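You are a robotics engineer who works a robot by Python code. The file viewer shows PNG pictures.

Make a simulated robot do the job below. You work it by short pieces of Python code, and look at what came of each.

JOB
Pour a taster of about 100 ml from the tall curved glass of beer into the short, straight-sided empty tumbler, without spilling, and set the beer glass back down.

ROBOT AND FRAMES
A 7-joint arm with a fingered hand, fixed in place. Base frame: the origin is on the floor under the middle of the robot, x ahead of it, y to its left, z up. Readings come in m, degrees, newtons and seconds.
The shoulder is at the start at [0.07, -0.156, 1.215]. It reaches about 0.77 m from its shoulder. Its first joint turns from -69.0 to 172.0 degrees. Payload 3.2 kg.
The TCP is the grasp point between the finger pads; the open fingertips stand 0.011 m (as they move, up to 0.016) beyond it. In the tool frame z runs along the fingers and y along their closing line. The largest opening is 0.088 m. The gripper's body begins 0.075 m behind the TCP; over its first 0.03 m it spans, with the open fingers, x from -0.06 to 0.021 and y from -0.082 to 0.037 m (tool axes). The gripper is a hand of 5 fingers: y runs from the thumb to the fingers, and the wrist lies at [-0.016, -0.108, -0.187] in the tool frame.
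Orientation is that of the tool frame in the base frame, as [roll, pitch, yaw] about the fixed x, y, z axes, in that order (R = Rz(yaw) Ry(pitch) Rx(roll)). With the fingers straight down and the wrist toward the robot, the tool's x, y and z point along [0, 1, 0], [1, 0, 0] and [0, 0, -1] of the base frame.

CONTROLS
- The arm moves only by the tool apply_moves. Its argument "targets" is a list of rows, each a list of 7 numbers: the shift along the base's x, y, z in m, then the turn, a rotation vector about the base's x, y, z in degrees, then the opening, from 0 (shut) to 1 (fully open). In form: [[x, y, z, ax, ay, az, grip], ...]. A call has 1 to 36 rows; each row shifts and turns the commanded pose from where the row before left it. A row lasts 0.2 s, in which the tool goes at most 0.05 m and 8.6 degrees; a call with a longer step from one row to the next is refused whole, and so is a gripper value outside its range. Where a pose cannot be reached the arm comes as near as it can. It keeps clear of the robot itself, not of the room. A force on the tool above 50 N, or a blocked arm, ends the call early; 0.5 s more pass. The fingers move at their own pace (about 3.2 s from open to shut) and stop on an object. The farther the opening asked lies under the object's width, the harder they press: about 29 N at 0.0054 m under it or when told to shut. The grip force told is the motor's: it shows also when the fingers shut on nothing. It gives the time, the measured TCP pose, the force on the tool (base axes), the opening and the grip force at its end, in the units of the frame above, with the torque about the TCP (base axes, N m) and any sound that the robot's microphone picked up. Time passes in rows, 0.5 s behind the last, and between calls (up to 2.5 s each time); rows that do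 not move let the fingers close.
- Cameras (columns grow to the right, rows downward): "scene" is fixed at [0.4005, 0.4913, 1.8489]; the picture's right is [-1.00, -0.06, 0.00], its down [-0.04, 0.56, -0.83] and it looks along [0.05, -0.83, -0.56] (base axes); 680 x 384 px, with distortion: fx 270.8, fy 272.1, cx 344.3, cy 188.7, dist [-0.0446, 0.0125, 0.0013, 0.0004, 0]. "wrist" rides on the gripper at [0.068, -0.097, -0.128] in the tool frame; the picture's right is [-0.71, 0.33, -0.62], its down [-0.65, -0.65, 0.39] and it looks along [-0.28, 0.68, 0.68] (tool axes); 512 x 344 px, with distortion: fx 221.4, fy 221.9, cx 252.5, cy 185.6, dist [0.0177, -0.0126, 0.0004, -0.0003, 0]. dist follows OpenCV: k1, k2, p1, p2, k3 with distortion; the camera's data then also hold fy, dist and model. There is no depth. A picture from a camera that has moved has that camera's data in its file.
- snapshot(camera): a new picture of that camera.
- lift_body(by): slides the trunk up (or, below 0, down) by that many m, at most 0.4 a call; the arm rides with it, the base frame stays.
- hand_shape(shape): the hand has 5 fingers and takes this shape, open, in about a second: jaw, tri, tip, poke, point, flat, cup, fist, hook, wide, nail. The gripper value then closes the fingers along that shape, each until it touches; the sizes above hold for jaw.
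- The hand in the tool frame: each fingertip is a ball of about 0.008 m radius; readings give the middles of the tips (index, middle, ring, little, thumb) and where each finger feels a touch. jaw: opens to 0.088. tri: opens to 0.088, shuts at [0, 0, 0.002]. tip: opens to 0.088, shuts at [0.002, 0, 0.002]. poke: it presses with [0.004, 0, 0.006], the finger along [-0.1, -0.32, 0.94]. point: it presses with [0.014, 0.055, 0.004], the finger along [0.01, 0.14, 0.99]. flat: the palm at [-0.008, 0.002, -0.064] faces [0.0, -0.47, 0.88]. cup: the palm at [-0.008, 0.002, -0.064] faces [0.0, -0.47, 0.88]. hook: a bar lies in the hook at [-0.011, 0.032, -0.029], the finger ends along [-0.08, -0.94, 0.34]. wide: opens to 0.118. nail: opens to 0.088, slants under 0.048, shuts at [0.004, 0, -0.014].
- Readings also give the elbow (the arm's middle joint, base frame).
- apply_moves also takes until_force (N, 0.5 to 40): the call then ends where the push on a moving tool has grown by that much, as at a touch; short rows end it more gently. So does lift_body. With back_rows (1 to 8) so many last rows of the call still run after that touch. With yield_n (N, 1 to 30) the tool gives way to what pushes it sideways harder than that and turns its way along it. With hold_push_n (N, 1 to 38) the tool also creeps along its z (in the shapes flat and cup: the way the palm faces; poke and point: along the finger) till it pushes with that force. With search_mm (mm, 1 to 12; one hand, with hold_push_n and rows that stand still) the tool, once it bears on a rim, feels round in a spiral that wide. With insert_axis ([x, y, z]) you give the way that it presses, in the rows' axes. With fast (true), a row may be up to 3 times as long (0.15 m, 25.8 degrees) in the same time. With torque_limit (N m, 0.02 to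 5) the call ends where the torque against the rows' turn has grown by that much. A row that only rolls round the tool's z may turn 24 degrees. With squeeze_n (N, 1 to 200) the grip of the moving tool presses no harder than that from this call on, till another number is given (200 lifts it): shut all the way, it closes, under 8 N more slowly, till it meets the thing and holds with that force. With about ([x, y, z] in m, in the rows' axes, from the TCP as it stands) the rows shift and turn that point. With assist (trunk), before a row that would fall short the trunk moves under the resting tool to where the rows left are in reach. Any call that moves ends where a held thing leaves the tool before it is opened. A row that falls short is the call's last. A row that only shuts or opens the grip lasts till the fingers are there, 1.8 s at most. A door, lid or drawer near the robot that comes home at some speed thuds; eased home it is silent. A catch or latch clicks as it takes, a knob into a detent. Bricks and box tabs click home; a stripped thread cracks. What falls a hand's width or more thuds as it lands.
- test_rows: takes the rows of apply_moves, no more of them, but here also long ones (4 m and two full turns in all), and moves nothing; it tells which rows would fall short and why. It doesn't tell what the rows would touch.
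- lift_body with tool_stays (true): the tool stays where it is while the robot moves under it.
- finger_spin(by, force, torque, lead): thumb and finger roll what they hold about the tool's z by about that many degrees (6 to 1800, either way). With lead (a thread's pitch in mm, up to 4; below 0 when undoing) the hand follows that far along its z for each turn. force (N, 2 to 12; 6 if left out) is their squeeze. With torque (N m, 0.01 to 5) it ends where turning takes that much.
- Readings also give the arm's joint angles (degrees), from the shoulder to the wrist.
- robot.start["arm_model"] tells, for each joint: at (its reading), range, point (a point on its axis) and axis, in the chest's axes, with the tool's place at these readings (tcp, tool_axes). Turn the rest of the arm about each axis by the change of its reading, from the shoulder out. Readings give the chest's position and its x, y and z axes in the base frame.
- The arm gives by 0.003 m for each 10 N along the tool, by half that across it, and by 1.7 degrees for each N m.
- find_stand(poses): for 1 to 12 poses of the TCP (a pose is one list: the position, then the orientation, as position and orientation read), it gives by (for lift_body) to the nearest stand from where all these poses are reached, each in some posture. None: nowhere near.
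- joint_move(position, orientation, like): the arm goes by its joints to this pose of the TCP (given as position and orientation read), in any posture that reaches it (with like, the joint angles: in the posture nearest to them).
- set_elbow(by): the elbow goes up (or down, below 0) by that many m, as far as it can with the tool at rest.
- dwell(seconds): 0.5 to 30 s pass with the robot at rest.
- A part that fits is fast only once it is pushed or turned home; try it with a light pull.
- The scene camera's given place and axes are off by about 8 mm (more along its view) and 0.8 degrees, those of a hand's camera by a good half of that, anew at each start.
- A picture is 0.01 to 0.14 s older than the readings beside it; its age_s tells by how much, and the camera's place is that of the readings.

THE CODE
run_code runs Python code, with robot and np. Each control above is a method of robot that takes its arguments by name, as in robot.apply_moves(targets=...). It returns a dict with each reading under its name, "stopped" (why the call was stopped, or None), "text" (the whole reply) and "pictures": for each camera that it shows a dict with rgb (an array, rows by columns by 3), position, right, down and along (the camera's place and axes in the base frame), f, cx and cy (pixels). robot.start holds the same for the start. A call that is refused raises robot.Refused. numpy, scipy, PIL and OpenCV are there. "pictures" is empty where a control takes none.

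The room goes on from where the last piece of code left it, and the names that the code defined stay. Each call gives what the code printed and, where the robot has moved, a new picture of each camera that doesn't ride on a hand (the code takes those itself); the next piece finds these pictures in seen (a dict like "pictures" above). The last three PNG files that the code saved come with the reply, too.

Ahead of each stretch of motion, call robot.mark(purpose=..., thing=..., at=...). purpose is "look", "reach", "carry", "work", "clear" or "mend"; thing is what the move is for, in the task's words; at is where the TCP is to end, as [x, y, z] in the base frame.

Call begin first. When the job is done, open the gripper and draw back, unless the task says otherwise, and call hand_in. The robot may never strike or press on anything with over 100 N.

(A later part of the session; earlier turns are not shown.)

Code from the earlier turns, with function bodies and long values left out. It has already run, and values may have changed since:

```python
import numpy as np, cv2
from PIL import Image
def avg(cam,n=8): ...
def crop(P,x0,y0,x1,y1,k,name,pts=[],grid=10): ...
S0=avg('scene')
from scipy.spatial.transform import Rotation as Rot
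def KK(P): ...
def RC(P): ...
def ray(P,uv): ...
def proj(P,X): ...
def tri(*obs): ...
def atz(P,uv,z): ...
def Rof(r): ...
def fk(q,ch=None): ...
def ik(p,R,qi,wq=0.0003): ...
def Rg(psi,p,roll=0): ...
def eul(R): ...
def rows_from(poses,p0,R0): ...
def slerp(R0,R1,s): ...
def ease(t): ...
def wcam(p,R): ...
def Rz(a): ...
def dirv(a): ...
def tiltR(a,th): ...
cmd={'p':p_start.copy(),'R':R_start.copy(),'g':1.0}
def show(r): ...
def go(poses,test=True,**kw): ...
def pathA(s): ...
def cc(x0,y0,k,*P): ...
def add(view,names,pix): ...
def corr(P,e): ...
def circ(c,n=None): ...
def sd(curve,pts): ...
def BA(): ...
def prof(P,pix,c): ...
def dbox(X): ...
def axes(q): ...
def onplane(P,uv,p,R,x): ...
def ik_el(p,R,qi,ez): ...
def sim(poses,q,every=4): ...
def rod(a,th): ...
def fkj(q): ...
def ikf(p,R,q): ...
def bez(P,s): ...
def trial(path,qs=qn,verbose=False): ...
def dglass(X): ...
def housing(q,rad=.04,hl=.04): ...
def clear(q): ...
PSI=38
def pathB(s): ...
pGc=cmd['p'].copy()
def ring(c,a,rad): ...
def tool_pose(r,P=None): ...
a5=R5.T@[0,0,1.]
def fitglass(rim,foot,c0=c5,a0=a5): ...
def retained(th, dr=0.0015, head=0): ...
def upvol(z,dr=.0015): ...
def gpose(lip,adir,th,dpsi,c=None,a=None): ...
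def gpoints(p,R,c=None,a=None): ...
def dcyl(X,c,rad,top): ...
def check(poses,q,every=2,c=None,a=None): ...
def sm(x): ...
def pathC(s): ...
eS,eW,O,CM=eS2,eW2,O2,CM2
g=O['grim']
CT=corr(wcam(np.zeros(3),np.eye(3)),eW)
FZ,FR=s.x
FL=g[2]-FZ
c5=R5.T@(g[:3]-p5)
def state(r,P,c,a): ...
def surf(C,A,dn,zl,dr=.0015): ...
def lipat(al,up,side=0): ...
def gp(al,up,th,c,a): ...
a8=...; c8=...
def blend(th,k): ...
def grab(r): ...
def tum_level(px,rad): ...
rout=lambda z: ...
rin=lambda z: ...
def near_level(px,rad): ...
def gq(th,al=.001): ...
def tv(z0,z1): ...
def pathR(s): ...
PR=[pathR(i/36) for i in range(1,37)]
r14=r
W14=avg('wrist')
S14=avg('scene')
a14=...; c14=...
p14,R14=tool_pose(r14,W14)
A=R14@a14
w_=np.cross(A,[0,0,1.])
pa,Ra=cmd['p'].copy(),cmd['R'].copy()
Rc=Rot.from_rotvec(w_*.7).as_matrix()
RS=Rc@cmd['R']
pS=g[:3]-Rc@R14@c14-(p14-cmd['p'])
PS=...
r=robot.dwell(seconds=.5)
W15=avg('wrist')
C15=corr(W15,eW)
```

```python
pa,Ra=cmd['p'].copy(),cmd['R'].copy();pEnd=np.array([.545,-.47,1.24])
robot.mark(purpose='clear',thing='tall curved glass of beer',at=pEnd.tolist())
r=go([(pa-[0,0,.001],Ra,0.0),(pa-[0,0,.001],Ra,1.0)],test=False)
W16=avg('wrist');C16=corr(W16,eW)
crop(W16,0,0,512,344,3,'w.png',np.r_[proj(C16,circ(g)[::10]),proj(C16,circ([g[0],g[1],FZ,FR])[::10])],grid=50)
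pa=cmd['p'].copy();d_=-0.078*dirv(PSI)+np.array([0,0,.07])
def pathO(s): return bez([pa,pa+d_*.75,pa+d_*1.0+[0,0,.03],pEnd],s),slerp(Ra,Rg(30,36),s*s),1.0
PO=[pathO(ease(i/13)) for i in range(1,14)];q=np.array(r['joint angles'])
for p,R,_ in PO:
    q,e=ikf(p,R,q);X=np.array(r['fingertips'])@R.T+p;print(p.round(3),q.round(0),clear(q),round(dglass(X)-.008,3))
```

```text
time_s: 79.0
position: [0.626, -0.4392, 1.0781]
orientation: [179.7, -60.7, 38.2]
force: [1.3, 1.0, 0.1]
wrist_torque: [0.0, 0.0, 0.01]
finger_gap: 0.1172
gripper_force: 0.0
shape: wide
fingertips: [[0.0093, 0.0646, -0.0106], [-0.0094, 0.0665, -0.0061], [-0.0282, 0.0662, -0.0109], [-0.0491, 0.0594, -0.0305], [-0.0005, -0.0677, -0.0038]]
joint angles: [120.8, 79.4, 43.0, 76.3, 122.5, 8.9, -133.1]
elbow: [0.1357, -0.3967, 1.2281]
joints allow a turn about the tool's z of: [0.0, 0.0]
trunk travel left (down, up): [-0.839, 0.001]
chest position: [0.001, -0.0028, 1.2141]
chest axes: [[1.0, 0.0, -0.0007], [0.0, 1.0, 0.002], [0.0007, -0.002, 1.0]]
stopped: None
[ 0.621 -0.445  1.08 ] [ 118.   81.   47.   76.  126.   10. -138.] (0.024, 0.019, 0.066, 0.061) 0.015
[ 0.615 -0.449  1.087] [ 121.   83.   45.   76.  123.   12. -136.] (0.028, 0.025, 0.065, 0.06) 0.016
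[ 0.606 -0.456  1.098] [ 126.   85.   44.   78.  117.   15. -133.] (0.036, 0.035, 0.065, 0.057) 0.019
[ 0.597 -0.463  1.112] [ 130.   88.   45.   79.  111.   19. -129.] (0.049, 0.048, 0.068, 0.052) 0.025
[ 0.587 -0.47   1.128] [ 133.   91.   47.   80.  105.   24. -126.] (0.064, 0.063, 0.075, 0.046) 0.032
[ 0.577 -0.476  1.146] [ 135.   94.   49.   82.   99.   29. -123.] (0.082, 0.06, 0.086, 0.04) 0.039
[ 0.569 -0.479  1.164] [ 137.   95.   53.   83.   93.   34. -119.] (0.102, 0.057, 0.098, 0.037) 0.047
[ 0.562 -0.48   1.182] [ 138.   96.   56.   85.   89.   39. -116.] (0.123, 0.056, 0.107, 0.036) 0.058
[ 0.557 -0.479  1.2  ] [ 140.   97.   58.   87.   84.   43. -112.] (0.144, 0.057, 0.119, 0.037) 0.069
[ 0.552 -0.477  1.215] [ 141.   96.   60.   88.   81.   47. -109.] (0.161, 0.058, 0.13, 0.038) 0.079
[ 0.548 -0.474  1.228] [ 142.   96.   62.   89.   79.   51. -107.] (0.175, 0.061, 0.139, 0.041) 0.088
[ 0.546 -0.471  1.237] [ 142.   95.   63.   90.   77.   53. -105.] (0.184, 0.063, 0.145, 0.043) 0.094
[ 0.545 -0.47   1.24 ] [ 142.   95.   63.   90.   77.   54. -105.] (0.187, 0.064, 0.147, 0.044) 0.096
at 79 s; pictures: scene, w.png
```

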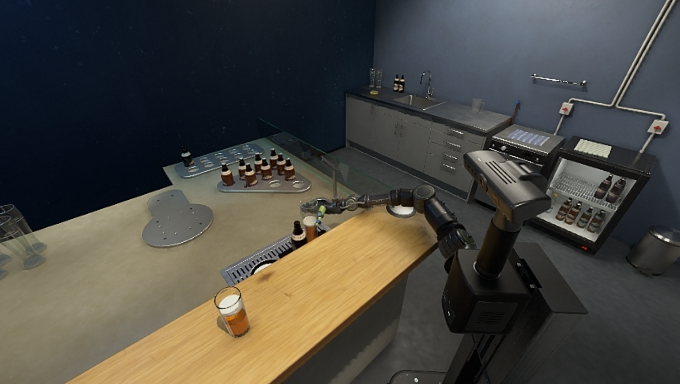

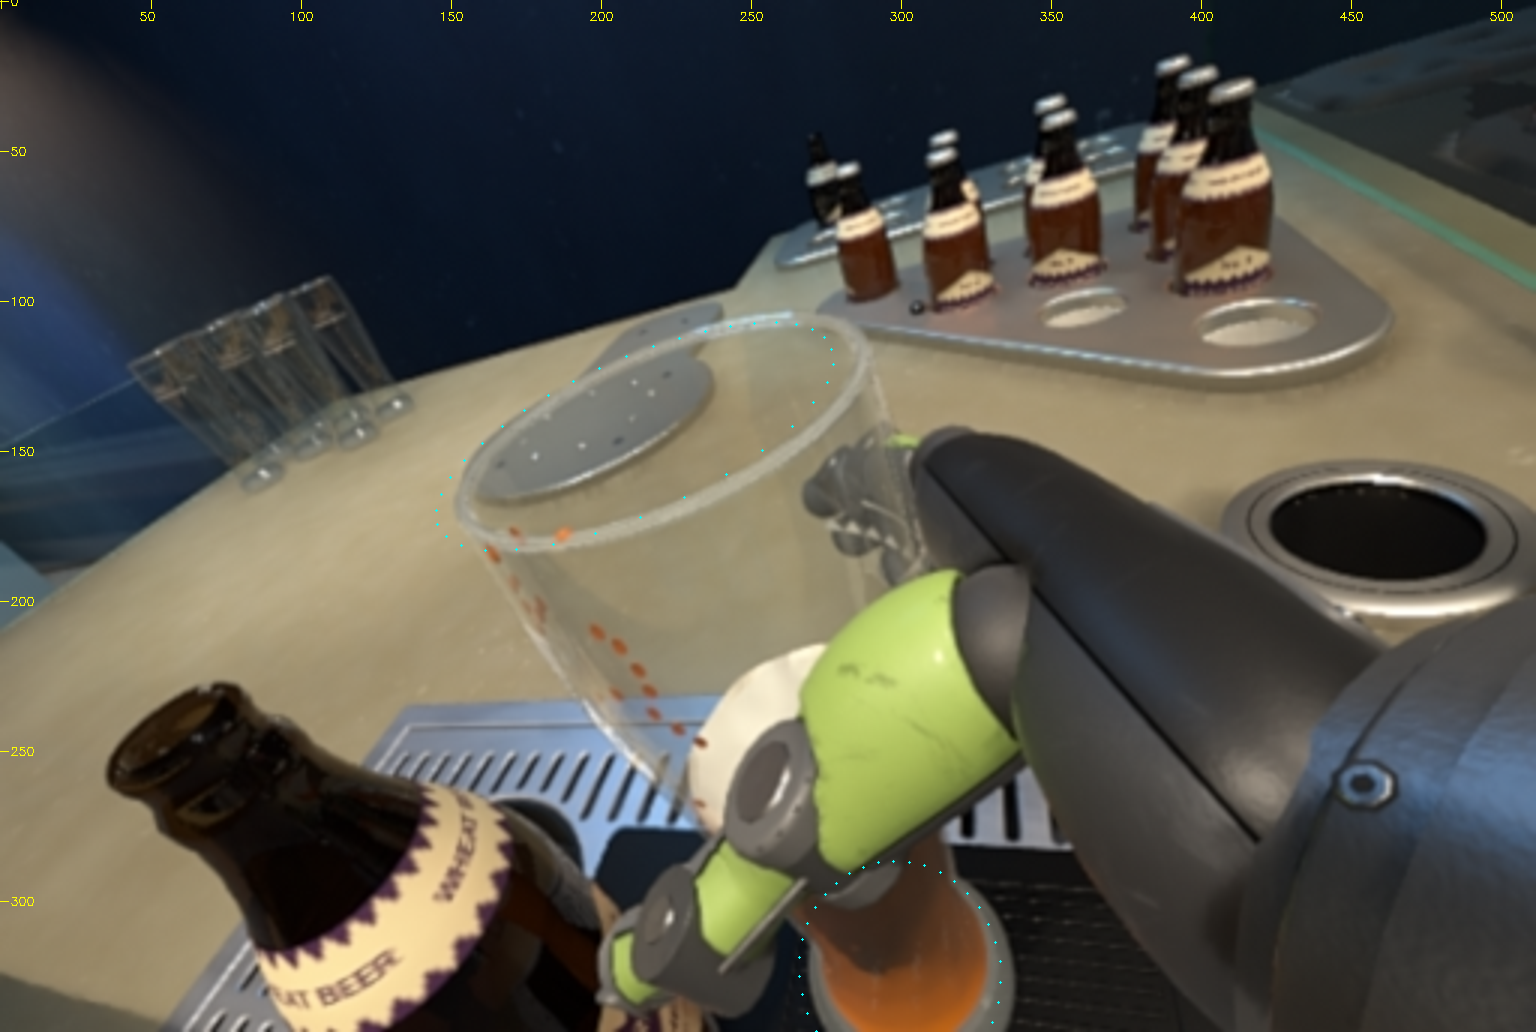

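```python
r=go(PO);r17=r
W17=avg('wrist');S17=avg('scene');C17=corr(W17,eW)
crop(W17,0,0,512,344,3,'w.png',np.r_[proj(C17,circ(g)[::10]),proj(C17,O['bot'])],grid=50)
Image.fromarray(np.concatenate([crop(P,190,185,340,355,6,None,grid=20) for P in (S0,S17)],1)).save('b.png')
```

```text
time_s: 82.4
position: [0.5475, -0.469, 1.2391]
orientation: [179.3, -54.0, 30.8]
force: [0.2, -0.8, -1.0]
wrist_torque: [0.01, -0.02, -0.02]
finger_gap: 0.1173
gripper_force: 0.1
shape: wide
fingertips: [[0.0093, 0.0646, -0.0106], [-0.0094, 0.0665, -0.0061], [-0.0282, 0.0662, -0.0109], [-0.0491, 0.0594, -0.0305], [-0.0005, -0.0677, -0.0038]]
joint angles: [144.4, 95.1, 61.3, 91.1, 75.7, 53.9, -103.7]
elbow: [0.0835, -0.4039, 1.2078]
joints allow a turn about the tool's z of: [80.0, -40.0]
trunk travel left (down, up): [-0.839, 0.001]
chest position: [0.0005, -0.0028, 1.2141]
chest axes: [[1.0, 0.0, -0.0003], [0.0, 1.0, 0.0021], [0.0003, -0.0021, 1.0]]
stopped: None
at 82 s; pictures: scene, w.png, b.png
```

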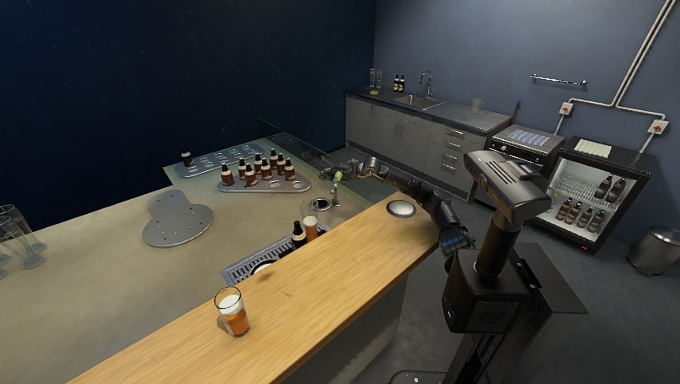

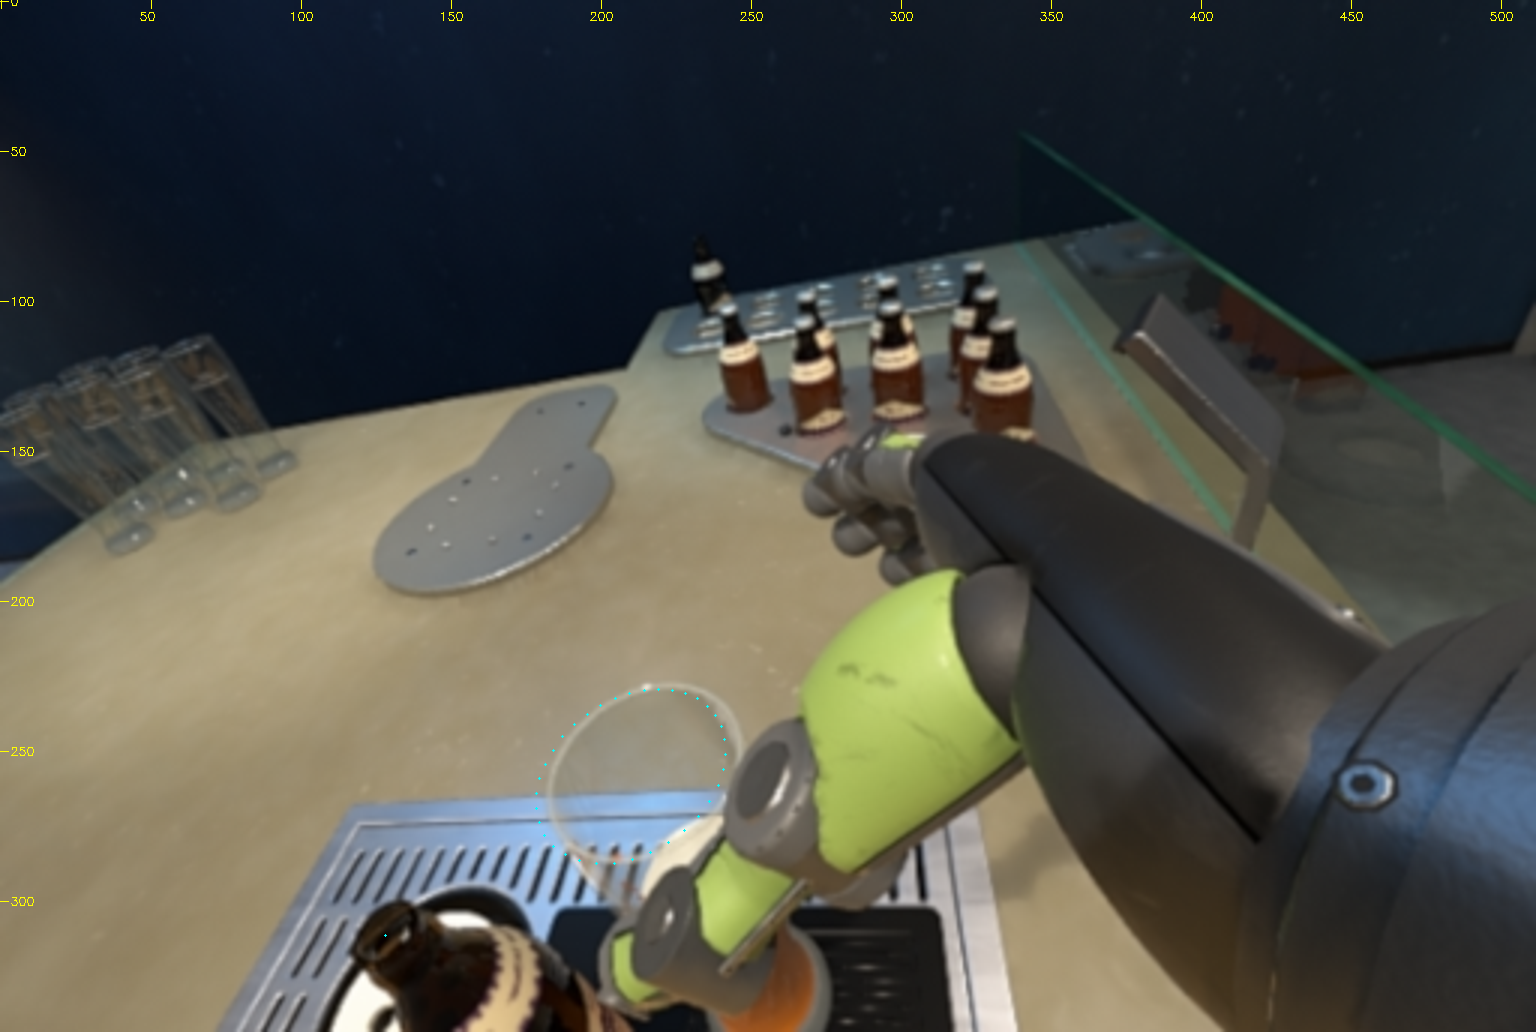

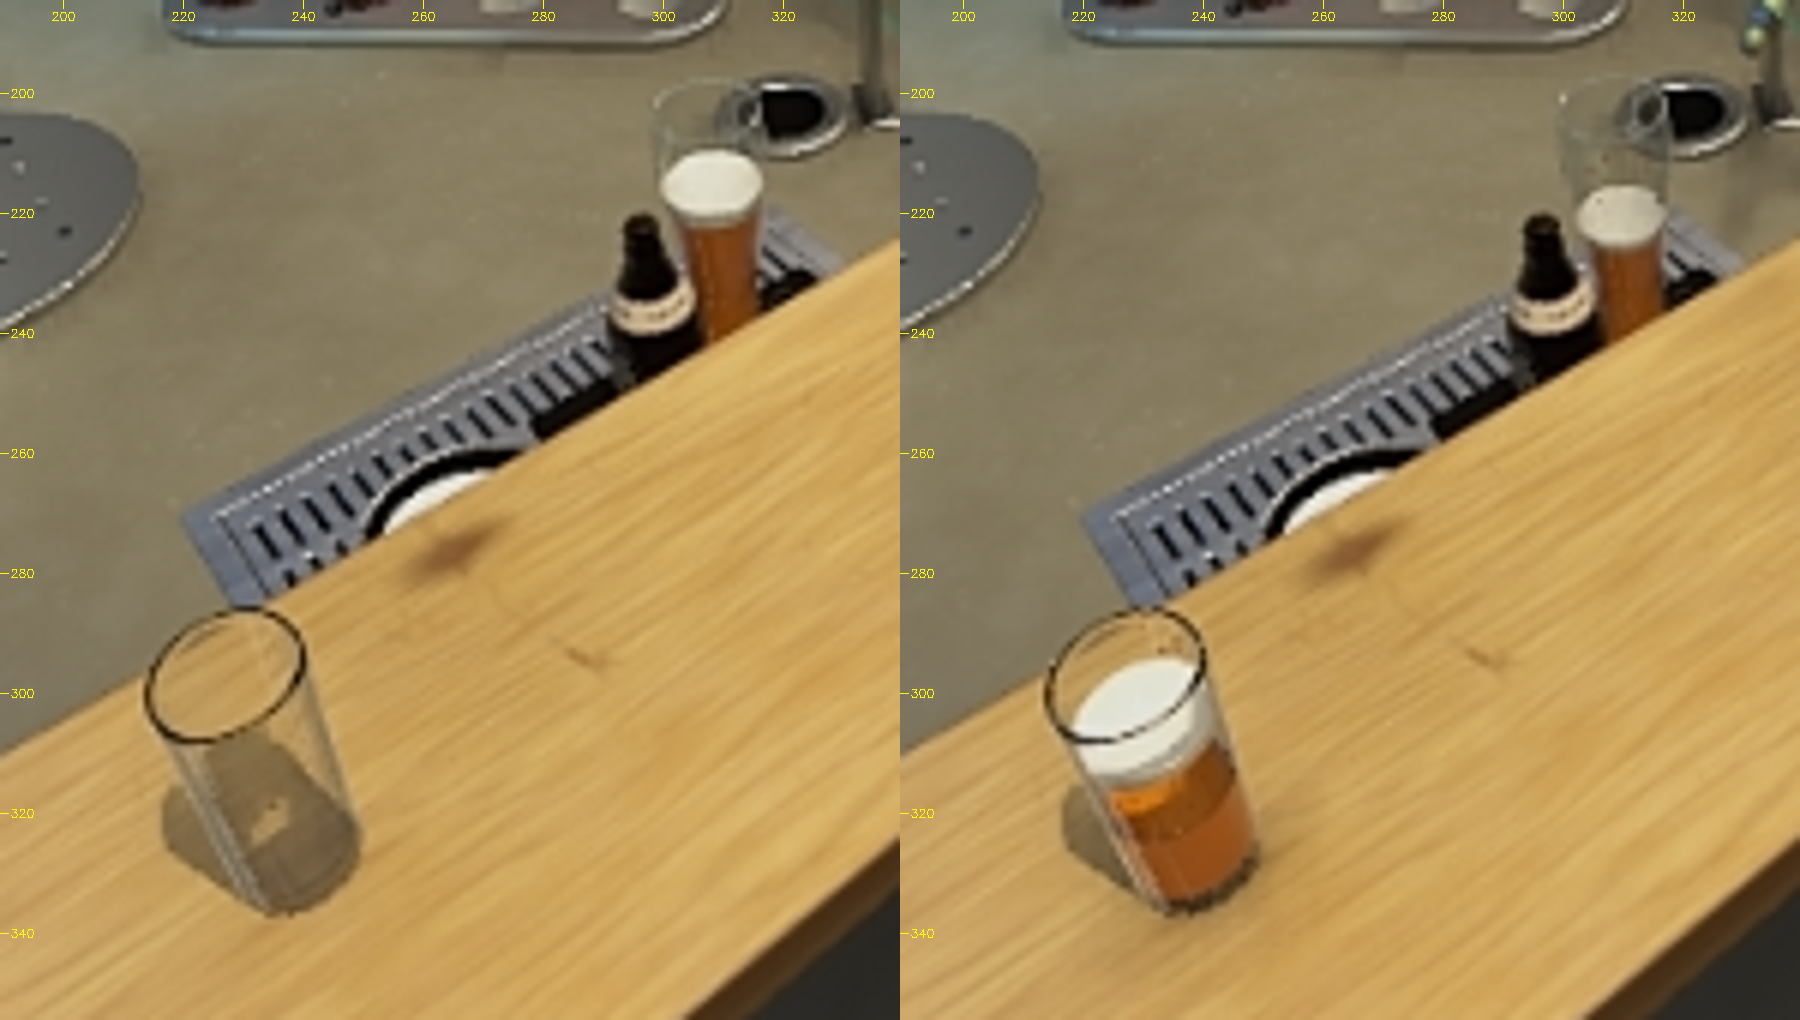

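Request:
hand_in()

```text
Handed in.
```

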